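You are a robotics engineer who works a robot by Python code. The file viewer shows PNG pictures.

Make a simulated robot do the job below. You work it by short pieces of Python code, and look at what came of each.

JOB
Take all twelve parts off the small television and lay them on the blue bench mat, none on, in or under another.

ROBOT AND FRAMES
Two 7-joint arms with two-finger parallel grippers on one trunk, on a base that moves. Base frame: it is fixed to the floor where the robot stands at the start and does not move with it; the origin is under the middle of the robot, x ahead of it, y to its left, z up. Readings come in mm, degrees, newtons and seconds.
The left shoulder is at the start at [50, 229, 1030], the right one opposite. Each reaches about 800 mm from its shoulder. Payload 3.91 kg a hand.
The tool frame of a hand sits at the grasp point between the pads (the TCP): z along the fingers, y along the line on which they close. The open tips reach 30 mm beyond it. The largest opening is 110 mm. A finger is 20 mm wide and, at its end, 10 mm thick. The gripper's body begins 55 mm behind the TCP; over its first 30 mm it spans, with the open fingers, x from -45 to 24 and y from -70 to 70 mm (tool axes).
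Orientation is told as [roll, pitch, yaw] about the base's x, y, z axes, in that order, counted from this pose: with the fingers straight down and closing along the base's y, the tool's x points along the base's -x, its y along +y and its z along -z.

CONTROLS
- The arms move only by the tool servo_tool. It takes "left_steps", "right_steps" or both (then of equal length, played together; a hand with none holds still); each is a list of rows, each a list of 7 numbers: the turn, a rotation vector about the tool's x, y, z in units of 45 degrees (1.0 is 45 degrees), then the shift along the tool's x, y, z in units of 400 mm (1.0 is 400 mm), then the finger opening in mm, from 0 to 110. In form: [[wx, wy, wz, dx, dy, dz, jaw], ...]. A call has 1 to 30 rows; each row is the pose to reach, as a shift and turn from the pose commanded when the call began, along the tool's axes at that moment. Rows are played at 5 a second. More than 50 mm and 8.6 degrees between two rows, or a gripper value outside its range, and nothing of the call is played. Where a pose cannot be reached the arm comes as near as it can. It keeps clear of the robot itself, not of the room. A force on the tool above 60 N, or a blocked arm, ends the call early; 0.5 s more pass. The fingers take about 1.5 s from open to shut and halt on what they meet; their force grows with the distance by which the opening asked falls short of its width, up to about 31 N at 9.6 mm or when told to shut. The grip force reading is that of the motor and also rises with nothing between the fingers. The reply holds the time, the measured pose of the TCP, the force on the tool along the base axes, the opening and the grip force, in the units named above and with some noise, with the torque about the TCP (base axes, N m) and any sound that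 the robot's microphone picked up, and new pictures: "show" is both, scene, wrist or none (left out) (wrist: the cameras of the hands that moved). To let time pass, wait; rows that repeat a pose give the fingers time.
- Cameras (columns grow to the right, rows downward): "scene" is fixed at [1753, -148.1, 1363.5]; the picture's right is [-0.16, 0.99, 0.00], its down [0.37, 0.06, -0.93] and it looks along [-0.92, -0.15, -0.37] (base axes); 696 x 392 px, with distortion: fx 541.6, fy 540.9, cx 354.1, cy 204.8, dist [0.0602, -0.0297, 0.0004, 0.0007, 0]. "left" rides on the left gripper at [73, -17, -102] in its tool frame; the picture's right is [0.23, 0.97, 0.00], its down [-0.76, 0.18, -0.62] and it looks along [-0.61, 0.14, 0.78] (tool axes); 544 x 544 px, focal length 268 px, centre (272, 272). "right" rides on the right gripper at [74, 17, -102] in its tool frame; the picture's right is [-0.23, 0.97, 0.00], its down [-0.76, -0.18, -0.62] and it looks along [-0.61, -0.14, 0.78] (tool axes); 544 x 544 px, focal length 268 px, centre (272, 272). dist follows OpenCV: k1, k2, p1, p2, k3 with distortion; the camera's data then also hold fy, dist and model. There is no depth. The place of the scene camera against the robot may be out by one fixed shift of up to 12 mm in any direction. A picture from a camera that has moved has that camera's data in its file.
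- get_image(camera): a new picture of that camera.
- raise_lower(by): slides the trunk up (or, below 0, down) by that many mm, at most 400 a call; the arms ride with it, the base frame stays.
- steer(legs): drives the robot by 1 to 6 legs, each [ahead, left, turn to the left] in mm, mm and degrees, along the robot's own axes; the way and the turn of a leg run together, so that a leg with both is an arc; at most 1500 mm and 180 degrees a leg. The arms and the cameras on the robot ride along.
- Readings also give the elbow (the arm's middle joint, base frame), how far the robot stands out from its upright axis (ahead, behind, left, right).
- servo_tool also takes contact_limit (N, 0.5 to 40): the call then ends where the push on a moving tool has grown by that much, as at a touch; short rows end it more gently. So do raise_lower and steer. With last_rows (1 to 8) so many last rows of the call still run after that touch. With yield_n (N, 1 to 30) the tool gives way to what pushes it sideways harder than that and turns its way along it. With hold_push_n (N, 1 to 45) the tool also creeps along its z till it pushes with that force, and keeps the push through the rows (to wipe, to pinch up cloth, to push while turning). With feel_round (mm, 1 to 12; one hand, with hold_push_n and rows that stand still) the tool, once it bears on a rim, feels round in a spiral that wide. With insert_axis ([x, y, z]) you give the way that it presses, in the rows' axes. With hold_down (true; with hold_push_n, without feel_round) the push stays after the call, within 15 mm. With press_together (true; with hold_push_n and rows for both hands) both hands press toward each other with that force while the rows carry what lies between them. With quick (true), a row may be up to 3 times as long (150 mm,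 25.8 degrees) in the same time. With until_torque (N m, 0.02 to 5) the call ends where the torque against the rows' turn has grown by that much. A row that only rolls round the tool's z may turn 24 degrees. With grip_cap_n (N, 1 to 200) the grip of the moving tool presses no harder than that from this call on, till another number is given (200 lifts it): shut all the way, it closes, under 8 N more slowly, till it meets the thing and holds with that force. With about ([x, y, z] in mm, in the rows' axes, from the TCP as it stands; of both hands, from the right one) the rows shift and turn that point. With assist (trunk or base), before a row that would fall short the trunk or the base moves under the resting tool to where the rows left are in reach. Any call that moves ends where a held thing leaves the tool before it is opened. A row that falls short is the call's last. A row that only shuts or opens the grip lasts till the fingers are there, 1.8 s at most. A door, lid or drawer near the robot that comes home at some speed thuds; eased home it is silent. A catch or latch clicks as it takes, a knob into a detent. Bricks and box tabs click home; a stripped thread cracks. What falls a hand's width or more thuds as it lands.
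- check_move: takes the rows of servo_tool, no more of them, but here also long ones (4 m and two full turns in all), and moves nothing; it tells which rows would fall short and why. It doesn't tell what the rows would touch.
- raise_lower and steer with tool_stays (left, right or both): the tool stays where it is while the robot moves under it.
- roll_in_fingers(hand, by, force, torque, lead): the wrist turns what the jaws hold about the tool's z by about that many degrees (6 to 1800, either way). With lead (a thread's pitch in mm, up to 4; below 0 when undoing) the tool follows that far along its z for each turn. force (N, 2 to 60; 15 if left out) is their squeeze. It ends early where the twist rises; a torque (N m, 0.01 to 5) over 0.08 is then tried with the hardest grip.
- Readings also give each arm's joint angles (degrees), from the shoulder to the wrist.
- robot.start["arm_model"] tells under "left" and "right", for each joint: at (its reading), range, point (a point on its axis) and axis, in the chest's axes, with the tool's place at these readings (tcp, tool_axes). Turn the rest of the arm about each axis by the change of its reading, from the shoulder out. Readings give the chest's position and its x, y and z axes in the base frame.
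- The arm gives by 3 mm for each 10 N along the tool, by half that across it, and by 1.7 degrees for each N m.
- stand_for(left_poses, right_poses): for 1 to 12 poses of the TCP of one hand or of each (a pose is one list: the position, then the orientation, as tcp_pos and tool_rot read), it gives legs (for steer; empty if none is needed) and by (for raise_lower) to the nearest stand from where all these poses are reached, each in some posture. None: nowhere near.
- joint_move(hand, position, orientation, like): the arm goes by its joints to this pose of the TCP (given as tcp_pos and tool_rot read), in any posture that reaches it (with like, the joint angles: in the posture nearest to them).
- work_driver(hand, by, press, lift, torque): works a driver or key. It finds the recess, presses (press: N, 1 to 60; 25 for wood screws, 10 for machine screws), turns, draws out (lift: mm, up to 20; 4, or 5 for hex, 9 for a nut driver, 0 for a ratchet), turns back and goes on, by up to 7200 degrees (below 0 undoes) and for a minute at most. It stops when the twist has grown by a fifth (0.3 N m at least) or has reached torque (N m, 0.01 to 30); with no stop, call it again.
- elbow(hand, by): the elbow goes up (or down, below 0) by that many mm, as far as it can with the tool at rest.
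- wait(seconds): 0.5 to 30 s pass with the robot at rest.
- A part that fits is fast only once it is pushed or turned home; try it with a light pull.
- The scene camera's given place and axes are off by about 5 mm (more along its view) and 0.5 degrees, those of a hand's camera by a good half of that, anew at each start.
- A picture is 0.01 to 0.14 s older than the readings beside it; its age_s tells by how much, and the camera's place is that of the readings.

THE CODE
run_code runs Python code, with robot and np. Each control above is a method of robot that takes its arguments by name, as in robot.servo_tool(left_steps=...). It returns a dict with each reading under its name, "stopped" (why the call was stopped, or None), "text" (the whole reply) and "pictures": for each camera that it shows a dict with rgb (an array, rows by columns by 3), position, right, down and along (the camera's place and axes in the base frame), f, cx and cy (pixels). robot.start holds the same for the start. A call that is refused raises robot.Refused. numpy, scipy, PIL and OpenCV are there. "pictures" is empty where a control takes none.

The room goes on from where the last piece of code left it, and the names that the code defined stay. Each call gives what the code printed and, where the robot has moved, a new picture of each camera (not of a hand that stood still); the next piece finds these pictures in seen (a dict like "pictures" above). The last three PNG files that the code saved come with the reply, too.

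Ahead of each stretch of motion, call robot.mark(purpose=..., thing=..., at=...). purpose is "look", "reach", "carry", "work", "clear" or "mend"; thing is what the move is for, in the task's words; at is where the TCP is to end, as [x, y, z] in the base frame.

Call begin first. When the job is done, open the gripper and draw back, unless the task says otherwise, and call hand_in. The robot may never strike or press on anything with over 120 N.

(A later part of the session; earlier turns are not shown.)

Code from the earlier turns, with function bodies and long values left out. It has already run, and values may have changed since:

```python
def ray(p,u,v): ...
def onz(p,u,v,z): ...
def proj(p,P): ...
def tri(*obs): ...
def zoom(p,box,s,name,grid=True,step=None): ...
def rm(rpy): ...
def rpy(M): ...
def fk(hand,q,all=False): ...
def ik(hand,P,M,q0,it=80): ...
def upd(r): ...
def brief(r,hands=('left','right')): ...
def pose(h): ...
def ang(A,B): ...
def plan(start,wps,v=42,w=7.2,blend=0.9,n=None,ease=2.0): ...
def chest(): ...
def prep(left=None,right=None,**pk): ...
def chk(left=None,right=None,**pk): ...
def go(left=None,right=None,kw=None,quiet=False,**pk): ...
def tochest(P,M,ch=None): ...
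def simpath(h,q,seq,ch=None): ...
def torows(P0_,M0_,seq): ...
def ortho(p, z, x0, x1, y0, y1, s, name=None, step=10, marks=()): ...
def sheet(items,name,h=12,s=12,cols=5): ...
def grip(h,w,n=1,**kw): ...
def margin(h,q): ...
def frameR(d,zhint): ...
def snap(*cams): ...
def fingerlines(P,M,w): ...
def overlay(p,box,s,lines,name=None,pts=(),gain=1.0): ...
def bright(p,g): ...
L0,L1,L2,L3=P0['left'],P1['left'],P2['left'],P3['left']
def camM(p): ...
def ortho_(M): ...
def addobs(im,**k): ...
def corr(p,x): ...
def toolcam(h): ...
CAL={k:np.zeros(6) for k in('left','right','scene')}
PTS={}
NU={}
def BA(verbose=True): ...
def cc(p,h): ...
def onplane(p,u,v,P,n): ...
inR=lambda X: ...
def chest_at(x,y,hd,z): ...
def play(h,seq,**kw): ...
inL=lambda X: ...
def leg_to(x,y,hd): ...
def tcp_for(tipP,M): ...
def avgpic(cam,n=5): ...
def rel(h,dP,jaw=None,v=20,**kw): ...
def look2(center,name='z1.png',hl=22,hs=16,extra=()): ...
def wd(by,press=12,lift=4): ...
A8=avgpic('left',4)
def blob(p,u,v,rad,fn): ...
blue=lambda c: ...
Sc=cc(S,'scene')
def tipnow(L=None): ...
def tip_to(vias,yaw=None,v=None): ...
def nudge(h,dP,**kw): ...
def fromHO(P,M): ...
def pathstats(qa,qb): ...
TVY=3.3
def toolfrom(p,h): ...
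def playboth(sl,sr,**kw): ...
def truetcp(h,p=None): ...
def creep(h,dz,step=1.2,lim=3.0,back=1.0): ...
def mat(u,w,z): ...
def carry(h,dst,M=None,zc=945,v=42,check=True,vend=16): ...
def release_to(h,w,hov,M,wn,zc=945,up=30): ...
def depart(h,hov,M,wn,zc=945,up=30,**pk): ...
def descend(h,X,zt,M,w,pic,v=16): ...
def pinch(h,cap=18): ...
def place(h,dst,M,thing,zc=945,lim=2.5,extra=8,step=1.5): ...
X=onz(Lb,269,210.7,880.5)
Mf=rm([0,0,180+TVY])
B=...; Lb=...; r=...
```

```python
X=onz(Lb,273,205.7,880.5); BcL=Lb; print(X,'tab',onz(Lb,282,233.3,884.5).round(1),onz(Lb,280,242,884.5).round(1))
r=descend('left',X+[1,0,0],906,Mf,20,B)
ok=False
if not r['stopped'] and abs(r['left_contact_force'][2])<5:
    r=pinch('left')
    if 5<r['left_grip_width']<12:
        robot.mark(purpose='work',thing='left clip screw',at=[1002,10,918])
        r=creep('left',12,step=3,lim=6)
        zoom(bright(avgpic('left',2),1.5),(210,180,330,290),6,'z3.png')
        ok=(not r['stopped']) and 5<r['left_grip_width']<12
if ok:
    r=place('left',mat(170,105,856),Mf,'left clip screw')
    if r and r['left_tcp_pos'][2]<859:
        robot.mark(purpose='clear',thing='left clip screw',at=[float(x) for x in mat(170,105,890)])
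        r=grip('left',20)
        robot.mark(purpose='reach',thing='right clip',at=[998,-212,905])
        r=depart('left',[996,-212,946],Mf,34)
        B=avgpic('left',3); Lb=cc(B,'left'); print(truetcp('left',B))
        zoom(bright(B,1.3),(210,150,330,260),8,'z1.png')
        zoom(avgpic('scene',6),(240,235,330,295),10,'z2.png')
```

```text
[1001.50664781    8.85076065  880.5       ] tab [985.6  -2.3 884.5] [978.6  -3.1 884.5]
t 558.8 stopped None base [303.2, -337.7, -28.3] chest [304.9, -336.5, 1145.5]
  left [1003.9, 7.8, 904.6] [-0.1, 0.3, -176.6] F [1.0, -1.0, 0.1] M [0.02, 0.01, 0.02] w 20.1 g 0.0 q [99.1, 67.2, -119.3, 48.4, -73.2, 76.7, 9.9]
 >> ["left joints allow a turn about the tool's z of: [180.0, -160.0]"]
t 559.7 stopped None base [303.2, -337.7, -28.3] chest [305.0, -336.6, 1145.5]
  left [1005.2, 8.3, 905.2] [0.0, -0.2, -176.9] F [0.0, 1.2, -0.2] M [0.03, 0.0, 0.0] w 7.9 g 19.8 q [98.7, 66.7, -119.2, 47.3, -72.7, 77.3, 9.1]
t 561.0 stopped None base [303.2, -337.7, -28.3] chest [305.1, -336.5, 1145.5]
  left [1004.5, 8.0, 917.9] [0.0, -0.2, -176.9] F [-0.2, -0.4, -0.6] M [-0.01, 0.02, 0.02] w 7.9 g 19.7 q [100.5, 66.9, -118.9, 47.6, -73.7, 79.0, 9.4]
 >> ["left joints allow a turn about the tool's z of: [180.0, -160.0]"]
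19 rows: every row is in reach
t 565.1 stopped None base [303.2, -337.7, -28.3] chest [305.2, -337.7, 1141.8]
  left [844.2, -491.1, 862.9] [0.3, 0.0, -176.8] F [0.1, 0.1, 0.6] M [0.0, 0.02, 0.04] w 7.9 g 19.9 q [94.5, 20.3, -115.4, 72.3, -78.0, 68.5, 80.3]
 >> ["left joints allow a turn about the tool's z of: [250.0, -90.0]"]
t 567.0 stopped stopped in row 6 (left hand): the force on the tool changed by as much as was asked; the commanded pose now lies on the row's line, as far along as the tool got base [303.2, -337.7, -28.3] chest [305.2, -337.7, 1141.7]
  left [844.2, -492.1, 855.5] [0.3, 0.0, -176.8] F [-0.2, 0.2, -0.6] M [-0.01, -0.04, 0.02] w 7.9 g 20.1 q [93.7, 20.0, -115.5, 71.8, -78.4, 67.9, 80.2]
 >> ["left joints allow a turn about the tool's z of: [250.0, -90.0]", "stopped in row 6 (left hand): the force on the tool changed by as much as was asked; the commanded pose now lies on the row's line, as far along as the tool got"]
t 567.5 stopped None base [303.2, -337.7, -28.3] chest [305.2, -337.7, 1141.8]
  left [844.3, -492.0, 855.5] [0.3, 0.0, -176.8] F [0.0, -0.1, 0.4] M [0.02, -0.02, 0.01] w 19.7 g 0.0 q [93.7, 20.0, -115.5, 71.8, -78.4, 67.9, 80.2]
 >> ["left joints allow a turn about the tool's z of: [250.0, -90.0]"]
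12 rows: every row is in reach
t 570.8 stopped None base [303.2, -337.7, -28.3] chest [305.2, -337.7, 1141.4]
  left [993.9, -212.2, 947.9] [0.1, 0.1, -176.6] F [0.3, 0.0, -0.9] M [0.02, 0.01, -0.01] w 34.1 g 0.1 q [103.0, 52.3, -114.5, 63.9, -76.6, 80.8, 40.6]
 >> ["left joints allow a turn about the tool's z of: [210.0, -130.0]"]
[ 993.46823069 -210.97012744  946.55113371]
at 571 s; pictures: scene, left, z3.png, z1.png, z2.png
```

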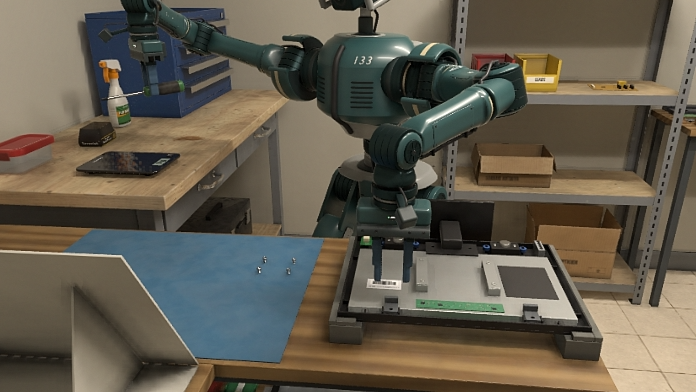

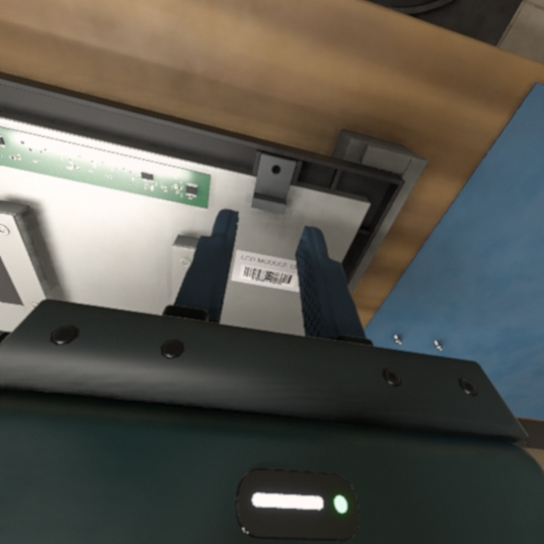

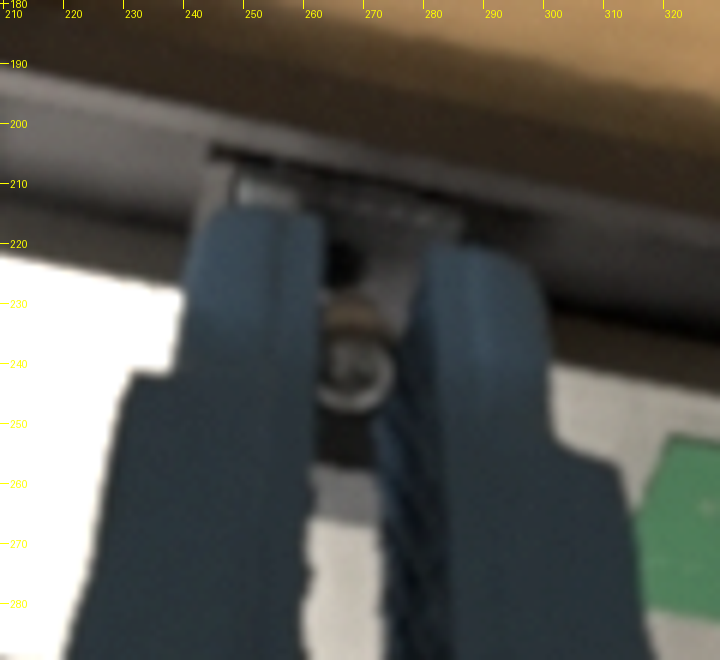

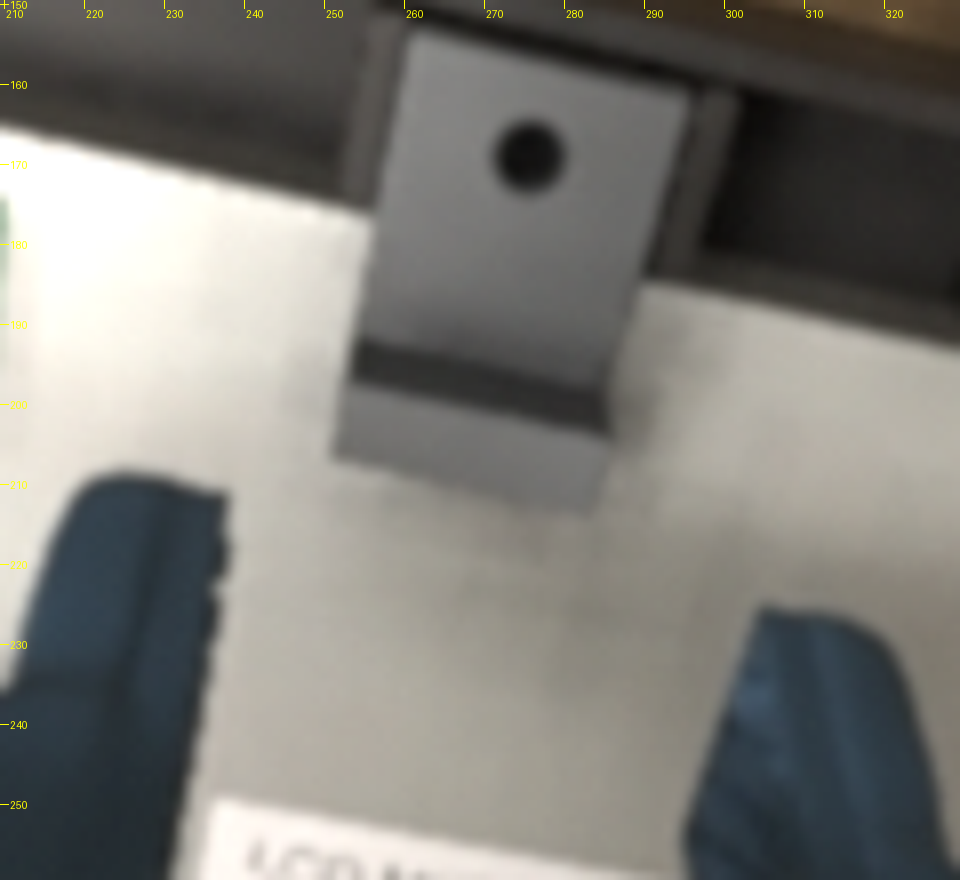

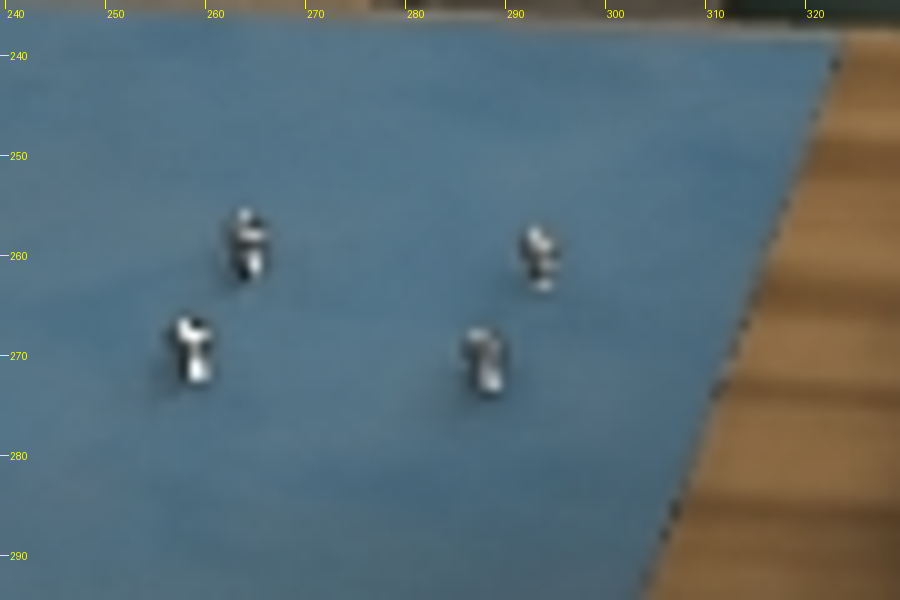

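```python
X=np.mean([onz(Lb,u,v,884.5) for u,v in [(253,197),(285.7,204),(283,213.7),(251,206.7)]],0); print(X)
robot.mark(purpose='reach',thing='right clip',at=[float(X[0]),float(X[1]),905])
r=descend('left',X+[1,0,0],905,Mf,32,B)
ok=False
if not r['stopped'] and abs(r['left_contact_force'][2])<5:
    r=pinch('left')
    if 15<r['left_grip_width']<24:
        robot.mark(purpose='work',thing='right clip',at=[float(X[0]),float(X[1]),915])
        r=creep('left',10,step=3.4,lim=6)
        zoom(bright(avgpic('left',2),1.5),(200,150,340,290),5,'z3.png')
        ok=(not r['stopped']) and 15<r['left_grip_width']<24
if ok:
    r=place('left',mat(212,35,855),Mf,'right clip',extra=10)
    if r and r['stopped'] and r['left_tcp_pos'][2]<862:
        robot.mark(purpose='clear',thing='right clip',at=[float(x) for x in mat(212,35,890)])
        r=grip('left',32)
        robot.mark(purpose='reach',thing='left clip',at=[984,8,905])
        r=depart('left',[984,8,946],Mf,32)
        B=avgpic('left',3); Lb=cc(B,'left'); print(truetcp('left',B))
        zoom(bright(B,1.3),(210,150,330,260),8,'z1.png')
        zoom(avgpic('scene',6),(230,235,330,305),10,'z2.png')
```

```text
[ 994.11274379 -210.72780718  884.5       ]
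t 572.1 stopped None base [303.2, -337.7, -28.3] chest [305.2, -337.7, 1141.4]
  left [996.4, -211.2, 905.4] [0.0, 0.1, -176.5] F [0.4, 0.0, 0.2] M [0.01, -0.03, -0.01] w 32.4 g 0.0 q [97.9, 51.6, -114.6, 62.3, -76.9, 76.2, 39.9]
 >> ["left joints allow a turn about the tool's z of: [210.0, -130.0]"]
t 573.0 stopped None base [303.2, -337.7, -28.3] chest [305.2, -337.7, 1141.4]
  left [996.5, -211.7, 905.5] [0.1, 0.1, -176.5] F [-0.4, 0.6, -0.1] M [-0.02, 0.01, -0.01] w 21.0 g 16.6 q [97.9, 51.5, -114.5, 62.2, -76.9, 76.2, 39.9]
t 574.0 stopped None base [303.2, -337.7, -28.3] chest [305.2, -337.7, 1141.4]
  left [995.1, -210.8, 915.7] [0.1, 0.1, -176.5] F [-0.8, -0.3, -0.8] M [0.03, -0.01, 0.04] w 21.0 g 16.7 q [99.0, 51.9, -114.3, 62.9, -77.0, 77.3, 40.1]
 >> ["left joints allow a turn about the tool's z of: [210.0, -130.0]"]
12 rows: every row is in reach
t 576.7 stopped None base [303.2, -337.7, -28.3] chest [306.5, -337.8, 1137.2]
  left [881.2, -417.8, 856.8] [-0.2, 0.0, -176.7] F [-0.4, 0.1, 0.1] M [-0.03, 0.04, -0.01] w 21.0 g 16.2 q [95.4, 31.1, -116.4, 76.2, -79.2, 68.5, 73.4]
 >> ["left joints allow a turn about the tool's z of: [240.0, -100.0]"]
t 577.9 stopped stopped in row 3 (left hand): the force on the tool changed by as much as was asked; the commanded pose now lies on the row's line, as far along as the tool got base [303.2, -337.7, -28.3] chest [306.4, -337.8, 1137.2]
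  left [880.8, -419.9, 856.3] [-0.2, -0.1, -176.9] F [-0.7, -0.7, 0.2] M [-0.01, -0.02, 0.01] w 21.0 g 16.2 q [95.3, 31.1, -116.4, 76.0, -79.2, 68.5, 73.3]
 >> ["left joints allow a turn about the tool's z of: [240.0, -100.0]", "stopped in row 3 (left hand): the force on the tool changed by as much as was asked; the commanded pose now lies on the row's line, as far along as the tool got"]
t 578.4 stopped None base [303.2, -337.7, -28.3] chest [306.4, -337.8, 1137.2]
  left [880.8, -419.8, 856.2] [-0.1, -0.2, -176.7] F [-0.3, -0.4, 0.0] M [-0.02, 0.0, -0.02] w 32.4 g 0.0 q [95.2, 31.1, -116.4, 76.0, -79.2, 68.5, 73.3]
 >> ["left joints allow a turn about the tool's z of: [240.0, -100.0]"]
15 rows: every row is in reach
t 582.0 stopped None base [303.2, -337.7, -28.3] chest [305.1, -338.1, 1140.7]
  left [985.7, 8.8, 949.4] [-0.1, 0.1, -176.8] F [0.9, 1.1, -0.3] M [-0.01, 0.0, -0.01] w 32.4 g 0.0 q [106.4, 73.5, -114.7, 58.0, -81.5, 84.7, 14.5]
 >> ["left joints allow a turn about the tool's z of: [180.0, -160.0]"]
[984.21873143   9.52469649 949.59119073]
at 582 s; pictures: scene, left, z3.png, z1.png, z2.png
```

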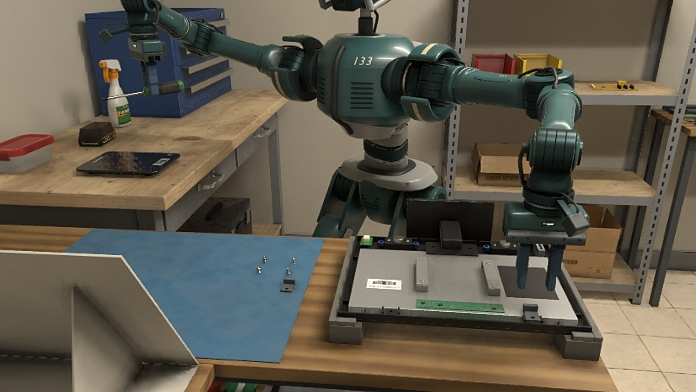

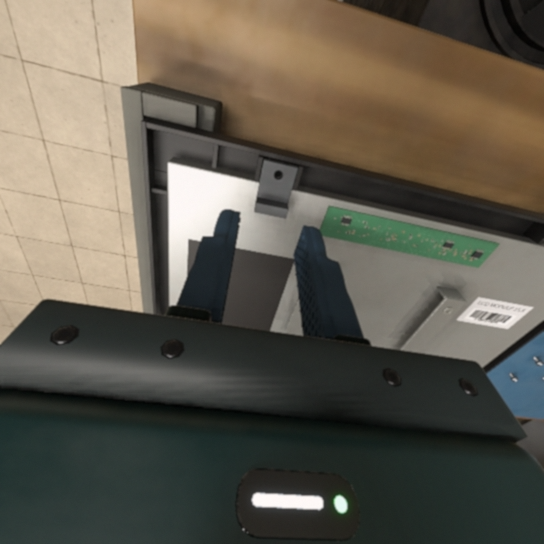

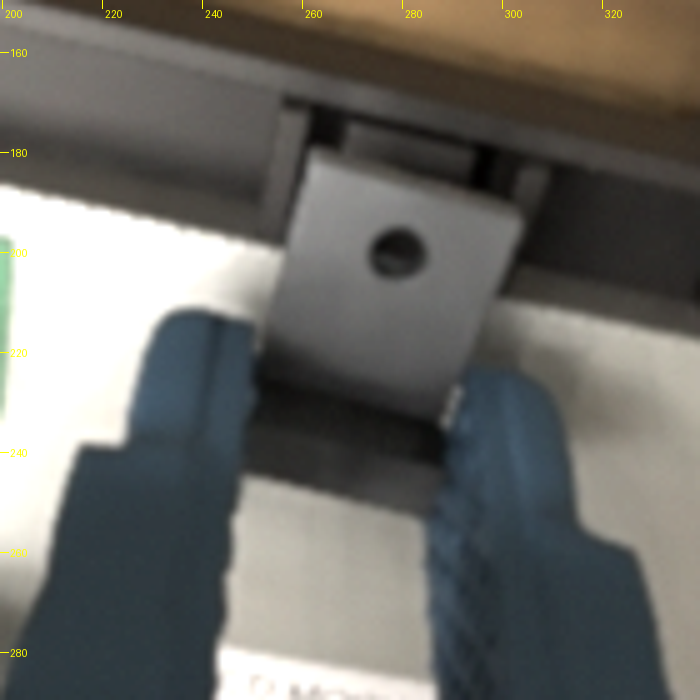

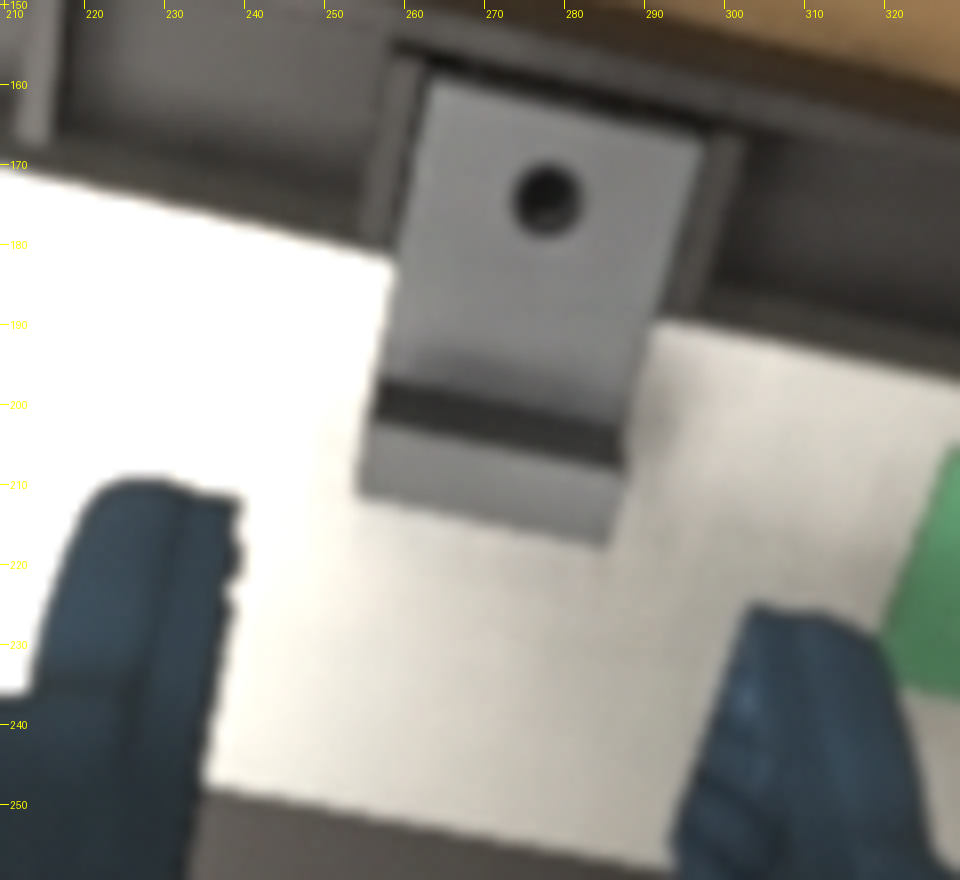

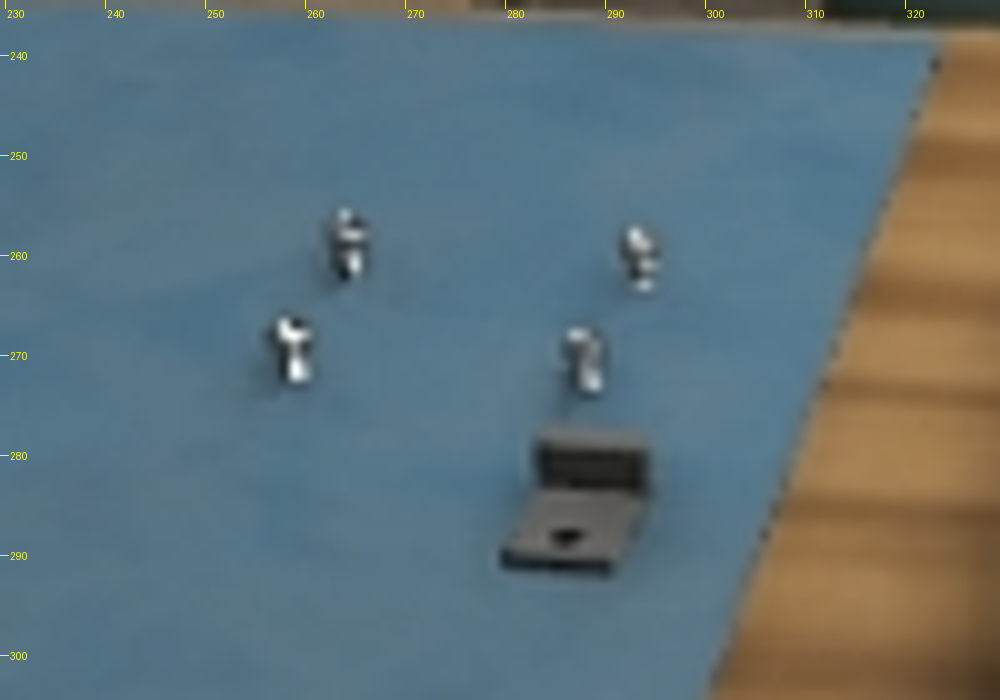

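```python
L2c=corr(L2,CAL['left']+NU['L2']); L1c=corr(L1,CAL['left']+NU['L1']); L8=corr(A8,CAL['left']+NU['A8'])
kf=tri((L8,48.3,48.3),(L2c,467.3,260.5)); kn=tri((L8,52,87),(L2c,487,242.7)); print('key',kf,kn)
KEY=(kf[0]+kn[0])/2
X=np.mean([onz(Lb,u,v,884.5) for u,v in [(256,202),(287.7,208.5),(285.5,218),(254,211.3)]],0); print(X)
robot.mark(purpose='reach',thing='left clip',at=[float(X[0]),float(X[1]),905])
r=descend('left',X+[1,0,0],905,Mf,32,B)
ok=False
if not r['stopped'] and abs(r['left_contact_force'][2])<5:
    r=pinch('left')
    if 15<r['left_grip_width']<24:
        robot.mark(purpose='work',thing='left clip',at=[float(X[0]),float(X[1]),915])
        r=creep('left',10,step=3.4,lim=6)
        ok=(not r['stopped']) and 15<r['left_grip_width']<24
if ok:
    r=place('left',mat(212,85,855),Mf,'left clip',extra=12)
    if r and r['stopped'] and r['left_tcp_pos'][2]<862:
        robot.mark(purpose='clear',thing='left clip',at=[float(x) for x in mat(212,85,890)])
        r=grip('left',32)
        robot.mark(purpose='reach',thing='button strip',at=[float(KEY[0]),float(KEY[1]),903])
        P,M0=pose('left')
        wl=[(P+[0,0,30],None,None,22),(P+[0,35,95],None,None,34),([830,-60,962],Mf,28),([KEY[0],KEY[1],952],Mf,26,34)]
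        t=chk(left=wl,ease=1.6)
        if 'every row is in reach' in t:
            r=go(left=wl,ease=1.6); print(r['left_elbow'])
            B=avgpic('left',3); Lb=cc(B,'left'); print(truetcp('left',B))
            zoom(bright(B,1.5),(190,130,350,280),6,'z1.png')
        zoom(avgpic('scene',6),(230,235,330,305),10,'z2.png')
```

```text
key (array([764.4,  56. , 880.7]), [0.5, 0.5]) (array([732.3,  57.1, 876.8]), [0.2, 0.2])
[980.94730663   7.04589792 884.5       ]
t 583.2 stopped None base [303.2, -337.7, -28.3] chest [305.0, -337.9, 1140.7]
  left [981.2, 5.8, 903.1] [-0.1, 0.1, -176.8] F [0.0, -0.2, -0.7] M [0.03, -0.02, 0.0] w 32.4 g 0.0 q [100.0, 73.3, -115.2, 58.7, -79.5, 78.0, 15.1]
 >> ["left joints allow a turn about the tool's z of: [180.0, -160.0]"]
t 584.2 stopped None base [303.2, -337.7, -28.3] chest [305.0, -337.9, 1140.7]
  left [983.3, 6.8, 903.3] [-0.2, 0.2, -176.8] F [0.3, 1.2, -1.2] M [-0.04, 0.01, 0.03] w 21.5 g 17.2 q [99.9, 73.2, -115.2, 58.3, -79.4, 78.0, 14.9]
t 585.1 stopped None base [303.2, -337.7, -28.3] chest [305.0, -338.0, 1140.7]
  left [983.1, 7.8, 910.9] [-0.1, 0.2, -176.8] F [-0.4, 0.8, -0.3] M [0.0, 0.0, 0.01] w 21.5 g 17.0 q [101.0, 73.4, -114.8, 58.7, -80.0, 79.3, 15.1]
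 >> ["left joints allow a turn about the tool's z of: [180.0, -160.0]"]
18 rows: every row is in reach
t 589.0 stopped None base [303.2, -337.7, -28.3] chest [304.5, -338.3, 1139.5]
  left [883.5, -469.0, 858.6] [-0.2, -0.2, -176.7] F [-0.5, 0.0, 0.4] M [0.0, 0.0, -0.03] w 21.5 g 17.3 q [93.0, 21.9, -114.2, 65.5, -77.2, 70.5, 72.2]
 >> ["left joints allow a turn about the tool's z of: [240.0, -100.0]"]
t 590.6 stopped stopped in row 6 (left hand): the force on the tool changed by as much as was asked; the commanded pose now lies on the row's line, as far along as the tool got base [303.2, -337.7, -28.3] chest [304.4, -338.3, 1139.5]
  left [883.5, -469.7, 855.4] [-0.2, -0.2, -176.7] F [-1.3, 0.4, 0.3] M [0.0, 0.02, -0.02] w 21.5 g 16.9 q [92.5, 21.8, -114.3, 65.1, -77.4, 70.1, 72.0]
 >> ["left joints allow a turn about the tool's z of: [240.0, -100.0]", "stopped in row 6 (left hand): the force on the tool changed by as much as was asked; the commanded pose now lies on the row's line, as far along as the tool got"]
t 591.3 stopped None base [303.2, -337.7, -28.3] chest [304.4, -338.3, 1139.5]
  left [883.5, -469.3, 855.3] [-0.2, -0.2, -176.7] F [0.4, 0.0, -0.5] M [-0.01, -0.03, -0.03] w 32.5 g 0.0 q [92.5, 21.9, -114.3, 65.2, -77.4, 70.1, 72.1]
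 >> ["left joints allow a turn about the tool's z of: [240.0, -100.0]"]
19 rows: every row is in reach
t 595.5 stopped None base [303.2, -337.7, -28.3] chest [304.2, -337.6, 1139.9]
  left [746.7, 58.3, 948.5] [0.3, 0.3, -176.8] F [-0.9, 1.5, 0.4] M [0.02, 0.02, 0.0] w 26.1 g 0.0 q [107.8, 122.2, -99.0, 114.9, -95.9, 99.0, 24.3]
 >> ["left joints allow a turn about the tool's z of: [190.0, -150.0]"]
[462.7, 148.6, 1094.7]
[746.47551409  57.07772087 947.5959682 ]
at 596 s; pictures: scene, left, z1.png, z2.png
```

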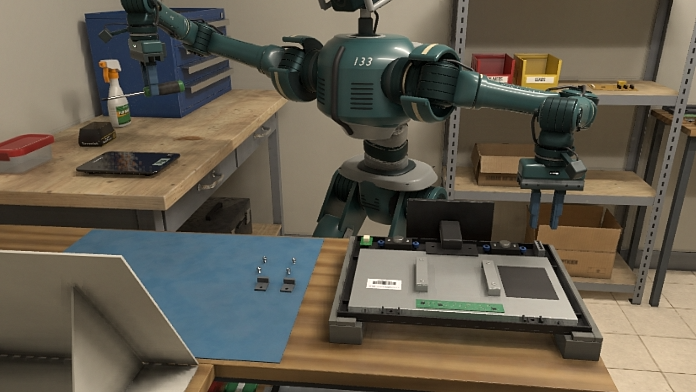

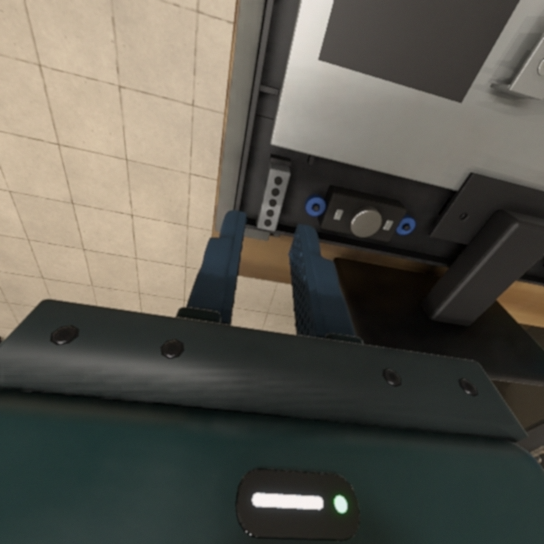

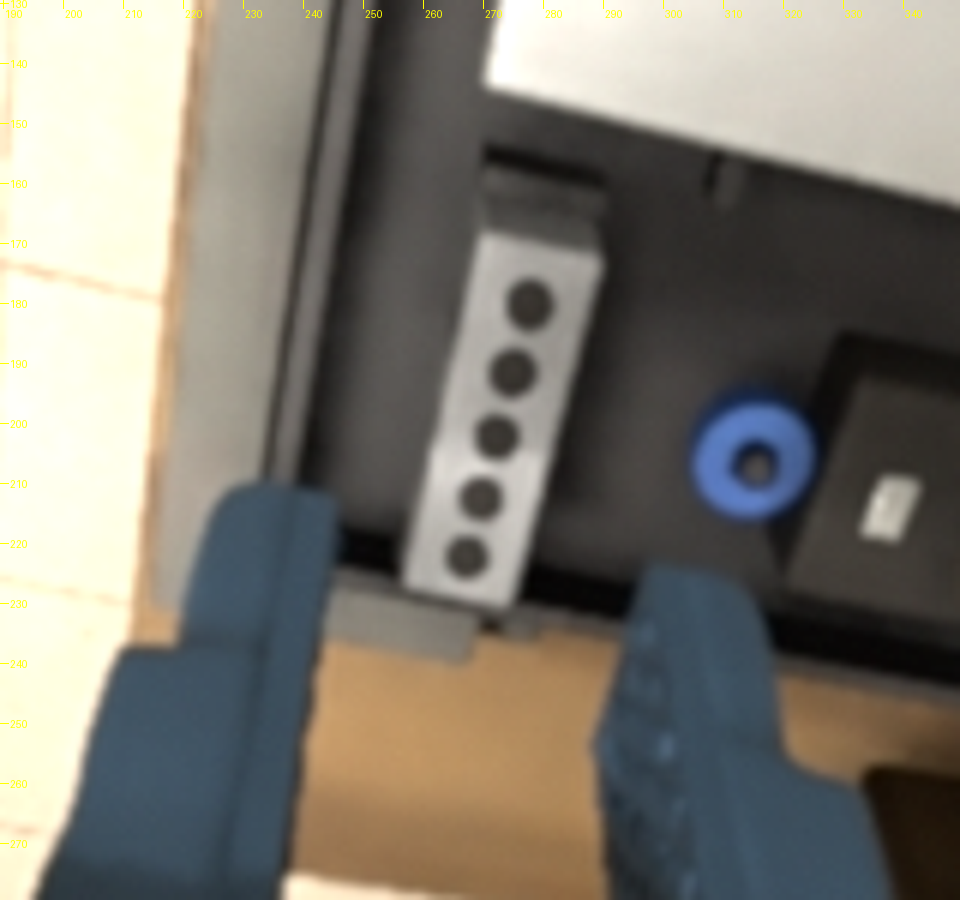

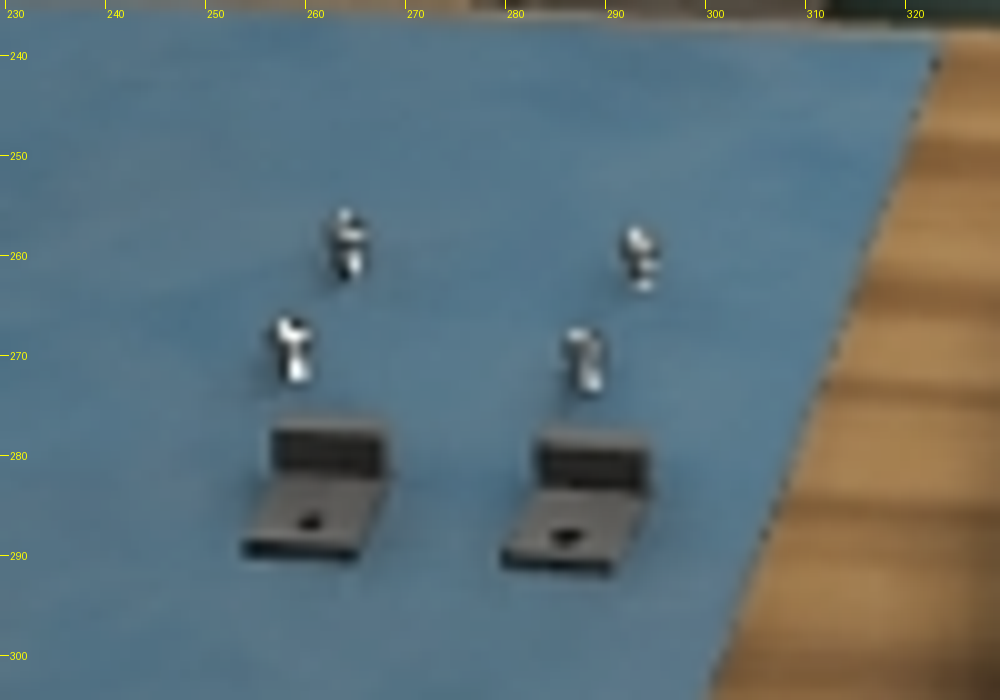

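```python
BK=Lb
for a,b in [((269.3,168),(39.5,36.3)),((290,172.3),(56.5,43.7)),((275,231.5),(61,96.5)),((256.3,227.5),(44.5,90.5)),((277.7,180.3),(48.3,48.3)),((267.3,222.2),(52,87)),((315,206.2),(92,83.5)),((337.7,214),(108,91.7)),((321,227.5),(100,103))]:
    print(tri((Lb,*a),(L8,*b)))
print('rim corner',tri((L8,36,88.5),(L2c,497,237)), 'rim',[onz(Lb,u,v,866).round(1) for u,v in((243,170),(248,170),(340,238))])
zoom(bright(B,1.8),(300,160,460,260),8,'z1.png')
zoom(bright(A8,1.8),(275,140,400,230),10,'z2.png')
zoom(bright(L1,1.5),(230,75,370,155),10,'z3.png')
```

```text
(array([769.4,  62.5, 881.4]), [0.5, 0.5])
(array([770.3,  49.6, 881.3]), [0.4, 0.4])
(array([729. ,  46.8, 882.1]), [0.7, 0.7])
(array([728.2,  60.2, 882.5]), [0.2, 0.2])
(array([764. ,  55.6, 882.4]), [0.5, 0.5])
(array([734.2,  54. , 882.2]), [0.3, 0.3])
(array([750.6,  24.3, 873.6]), [0.3, 0.3])
(array([751.4,   8.4, 877.8]), [0.5, 0.5])
(array([738. ,  15.1, 876.9]), [0.3, 0.3])
rim corner (array([720.1,  77.6, 863.6]), [1.2, 1.2]) rim [array([758.2,  77.5, 866. ]), array([759.1,  74.3, 866. ]), array([727.8,  -6.9, 866. ])]
at 596 s; pictures: z1.png, z2.png, z3.png
```

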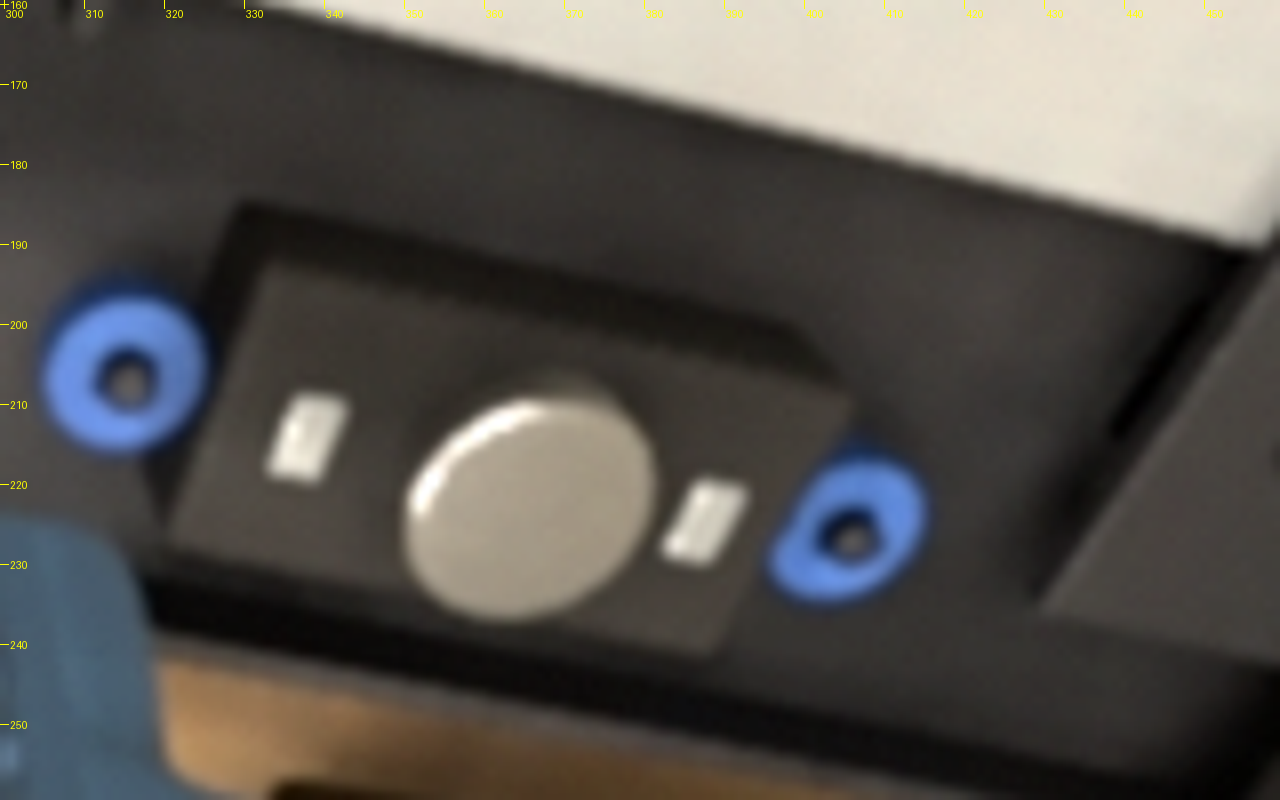

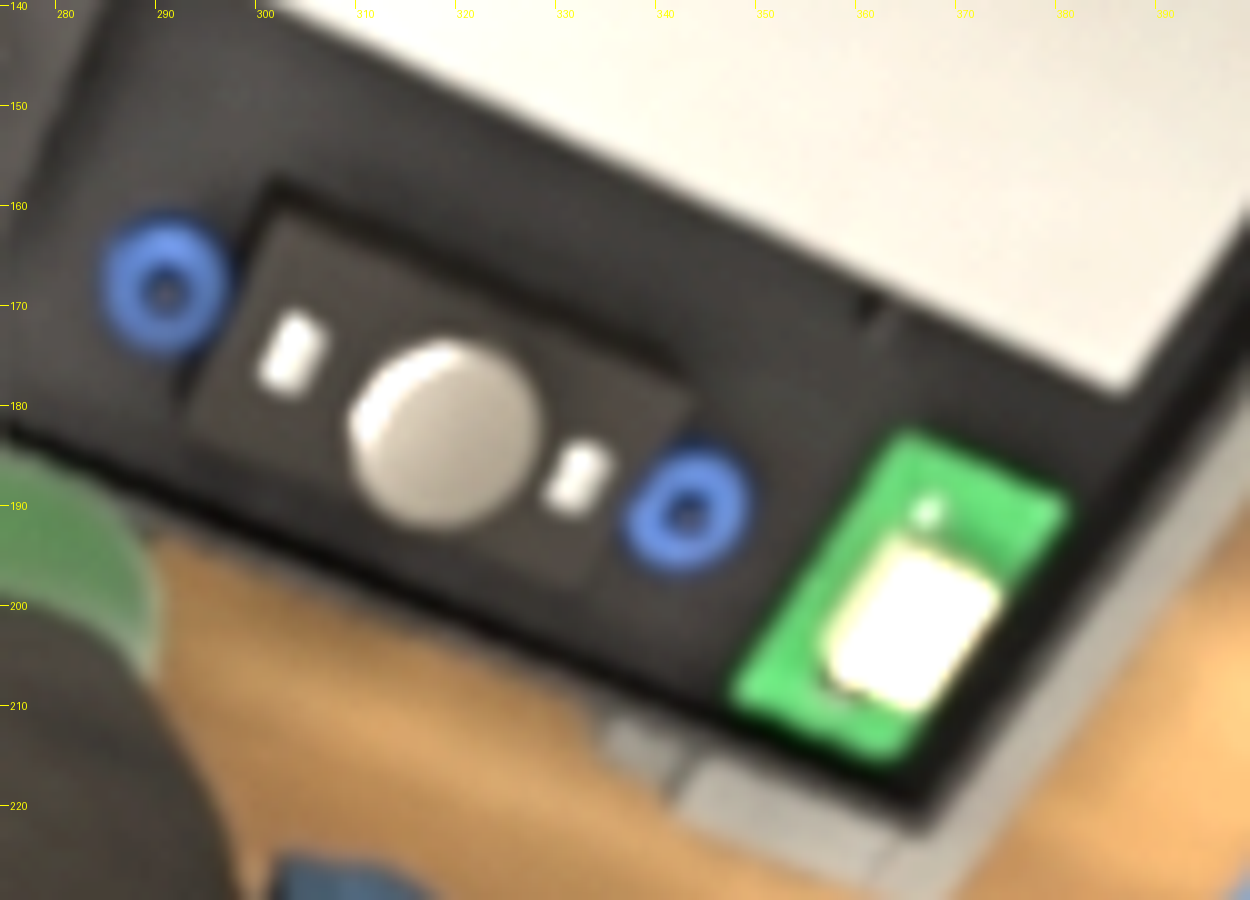

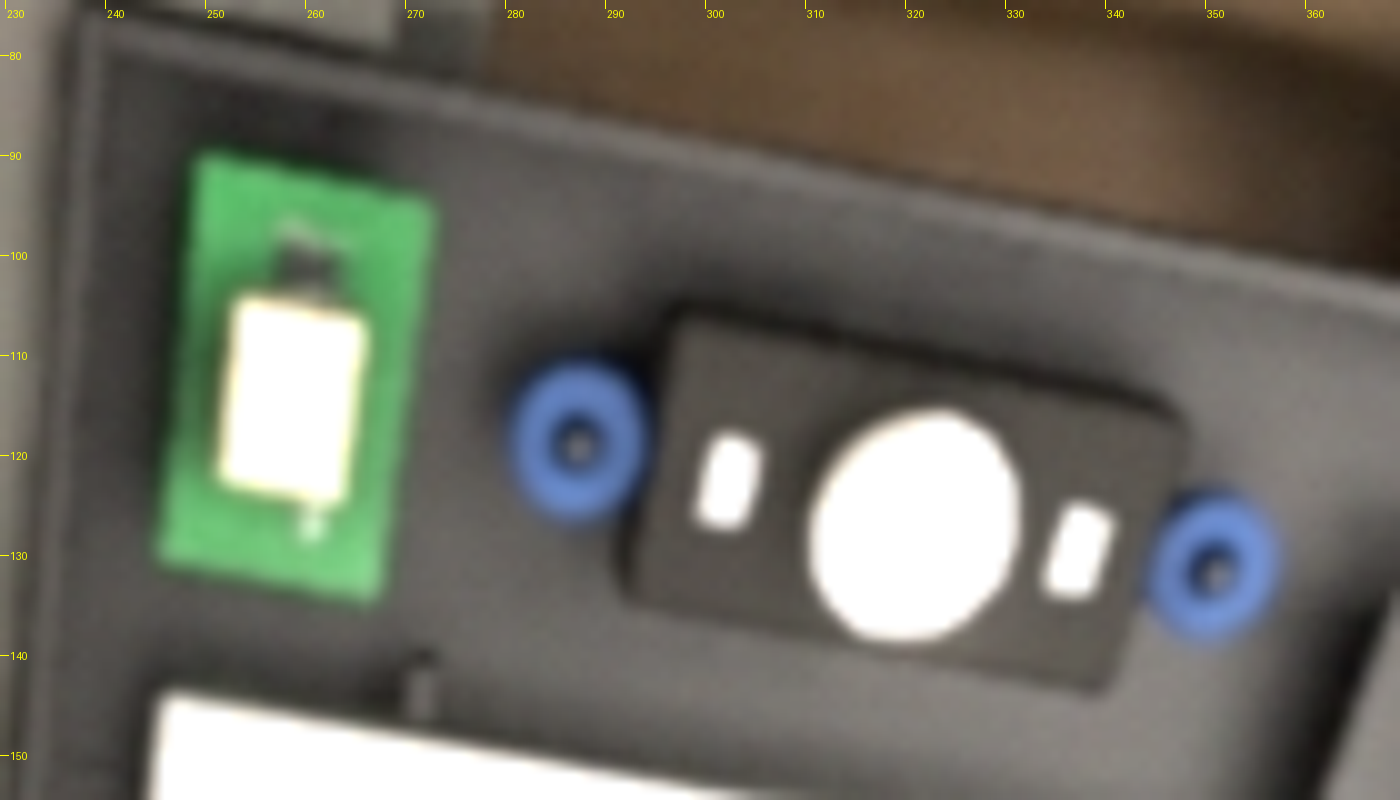

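```python
X=np.mean([onz(Lb,u,v,882) for u,v in [(269.3,168),(290,172.3),(275,231.5),(256.3,227.5)]],0); print(X)
r=descend('left',X+[0,0.5,0],901.5,Mf,22,B)
B2=avgpic('left',2); print(truetcp('left',B2)); zoom(bright(B2,1.5),(200,150,340,290),5,'z1.png')
if not r['stopped'] and abs(r['left_contact_force'][2])<5:
    r=pinch('left',26)
    if 9<r['left_grip_width']<16:
        robot.mark(purpose='work',thing='button strip',at=[float(X[0]),float(X[1]),924])
        r=creep('left',22,step=3,lim=14)
        zoom(bright(avgpic('left',2),1.5),(200,150,340,290),5,'z2.png')
        zoom(bright(avgpic('scene',6),1.5),(510,205,570,265),12,'z3.png')
```

```text
[748.76223391  54.83079116 882.        ]
t 596.8 stopped None base [303.2, -337.7, -28.3] chest [304.2, -337.6, 1139.9]
  left [750.6, 55.9, 903.9] [-0.2, -0.2, -176.4] F [-0.3, -0.1, -0.5] M [0.01, -0.02, -0.01] w 22.2 g 0.0 q [105.5, 121.4, -106.6, 113.8, -98.7, 90.6, 25.4]
 >> ["left joints allow a turn about the tool's z of: [190.0, -150.0]"]
[750.61195672  55.66887695 903.32726265]
t 597.8 stopped None base [303.2, -337.7, -28.3] chest [304.2, -337.6, 1139.9]
  left [750.5, 55.8, 903.8] [-0.3, -0.2, -176.3] F [0.1, 0.4, -0.1] M [-0.01, -0.01, -0.01] w 12.2 g 23.9 q [105.4, 121.4, -106.6, 113.8, -98.7, 90.6, 25.4]
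t 599.8 stopped None base [303.2, -337.7, -28.3] chest [304.2, -337.6, 1139.9]
  left [749.8, 54.1, 924.9] [-0.3, -0.2, -176.3] F [-0.6, 0.6, 0.6] M [0.02, 0.01, -0.01] w 12.2 g 23.9 q [105.0, 121.4, -102.3, 114.5, -96.9, 94.1, 25.6]
 >> ["left joints allow a turn about the tool's z of: [190.0, -150.0]"]
at 600 s; pictures: scene, left, z1.png, z2.png, z3.png
```

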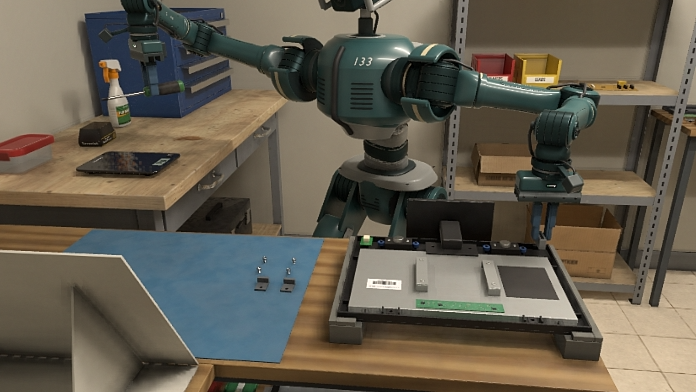

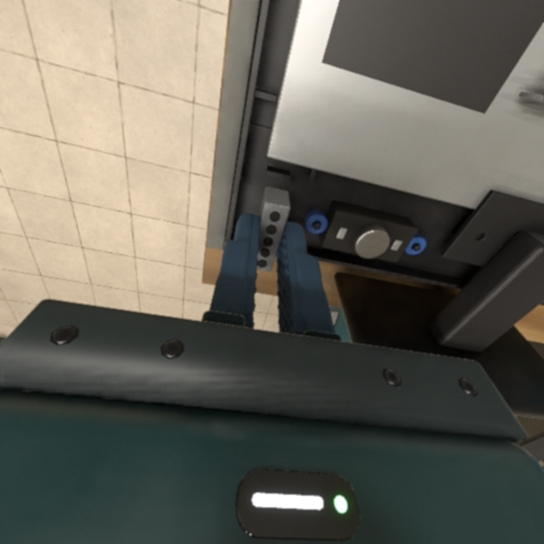

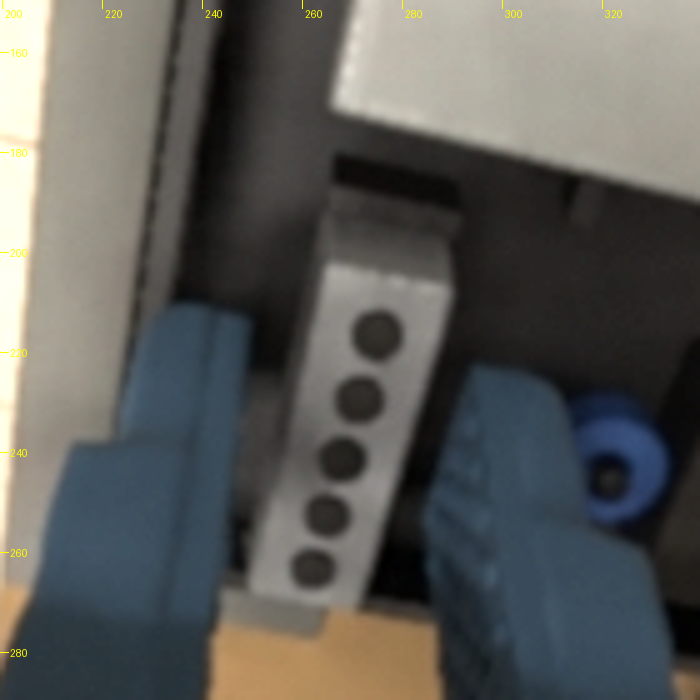

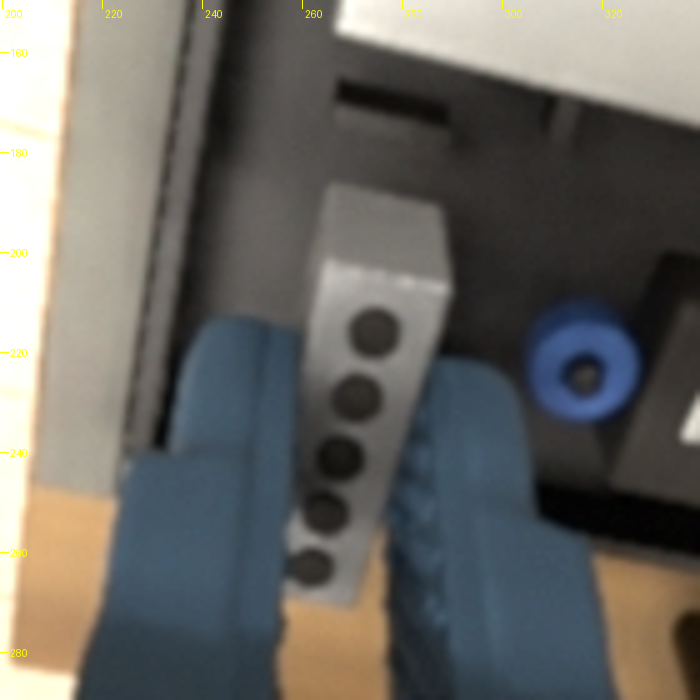

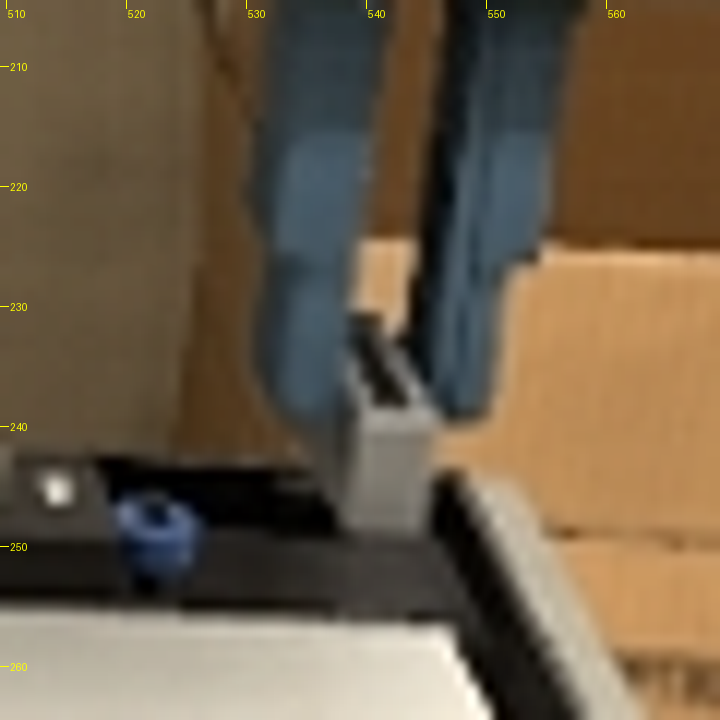

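```python
Ms=rm([0,0,90+TVY])
r=place('left',mat(222,135,863),Mf,'button strip',zc=968,extra=12)
if r and r['stopped'] and r['left_tcp_pos'][2]<870:
    robot.mark(purpose='clear',thing='button strip',at=[float(x) for x in mat(222,135,900)])
    r=grip('left',24)
    SPL=(PTS['g3']+PTS['g4'])/2
    robot.mark(purpose='reach',thing='left speaker',at=[float(SPL[0]),float(SPL[1]),898])
    P,M0=pose('left')
    wl=[(P+[0,0,30],None,None,22),(P+[-5,35,90],None,None,34),([795,-100,965],rm([0,0,105]),36),([SPL[0]+3,SPL[1],948],Ms,37,30)]
    t=chk(left=wl,ease=1.6)
    if 'every row is in reach' in t:
        r=go(left=wl,ease=1.6); print(r['left_elbow'])
        B=avgpic('left',3); Lb=cc(B,'left'); print(truetcp('left',B))
        zoom(bright(B,1.8),(190,120,350,280),6,'z1.png')
    zoom(avgpic('scene',6),(220,235,330,305),10,'z2.png')
```

```text
21 rows: every row is in reach
t 604.4 stopped None base [303.2, -337.7, -28.3] chest [305.2, -337.7, 1135.8]
  left [895.0, -515.8, 866.6] [0.4, -0.1, -176.8] F [-0.7, -0.5, 0.0] M [-0.01, -0.01, -0.02] w 12.2 g 24.4 q [85.7, 13.5, -98.9, 50.0, -86.6, 79.5, 67.9]
 >> ["left joints allow a turn about the tool's z of: [240.0, -100.0]"]
t 605.7 stopped stopped in row 4 (left hand): the force on the tool changed by as much as was asked; the commanded pose now lies on the row's line, as far along as the tool got base [303.2, -337.7, -28.3] chest [305.1, -337.7, 1135.8]
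  left [895.2, -516.6, 866.5] [0.4, -0.1, -176.8] F [0.6, 0.7, 0.3] M [0.03, 0.03, 0.01] w 12.2 g 23.8 q [85.6, 13.4, -99.0, 49.8, -86.6, 79.4, 67.8]
 >> ["left joints allow a turn about the tool's z of: [240.0, -100.0]", "stopped in row 4 (left hand): the force on the tool changed by as much as was asked; the commanded pose now lies on the row's line, as far along as the tool got"]
t 606.2 stopped None base [303.2, -337.7, -28.3] chest [305.2, -337.7, 1135.8]
  left [895.3, -516.6, 866.5] [0.3, -0.1, -176.8] F [0.0, -0.1, 0.7] M [0.0, -0.01, 0.06] w 23.7 g 0.1 q [85.6, 13.4, -98.9, 49.8, -86.6, 79.4, 67.8]
 >> ["left joints allow a turn about the tool's z of: [240.0, -100.0]"]
20 rows: every row is in reach
t 610.6 stopped None base [303.2, -337.7, -28.3] chest [306.0, -338.7, 1129.4]
  left [755.7, -10.0, 949.2] [-0.1, 0.1, 93.3] F [0.1, -0.6, -0.7] M [0.0, 0.04, 0.0] w 37.2 g 0.0 q [96.9, 114.2, -92.8, 121.3, -90.6, 94.2, -51.3]
 >> ["left joints allow a turn about the tool's z of: [120.0, -220.0]"]
[500.4, 149.4, 1117.2]
[755.57834946  -9.4515234  949.02717697]
at 611 s; pictures: scene, left, z1.png, z2.png
```

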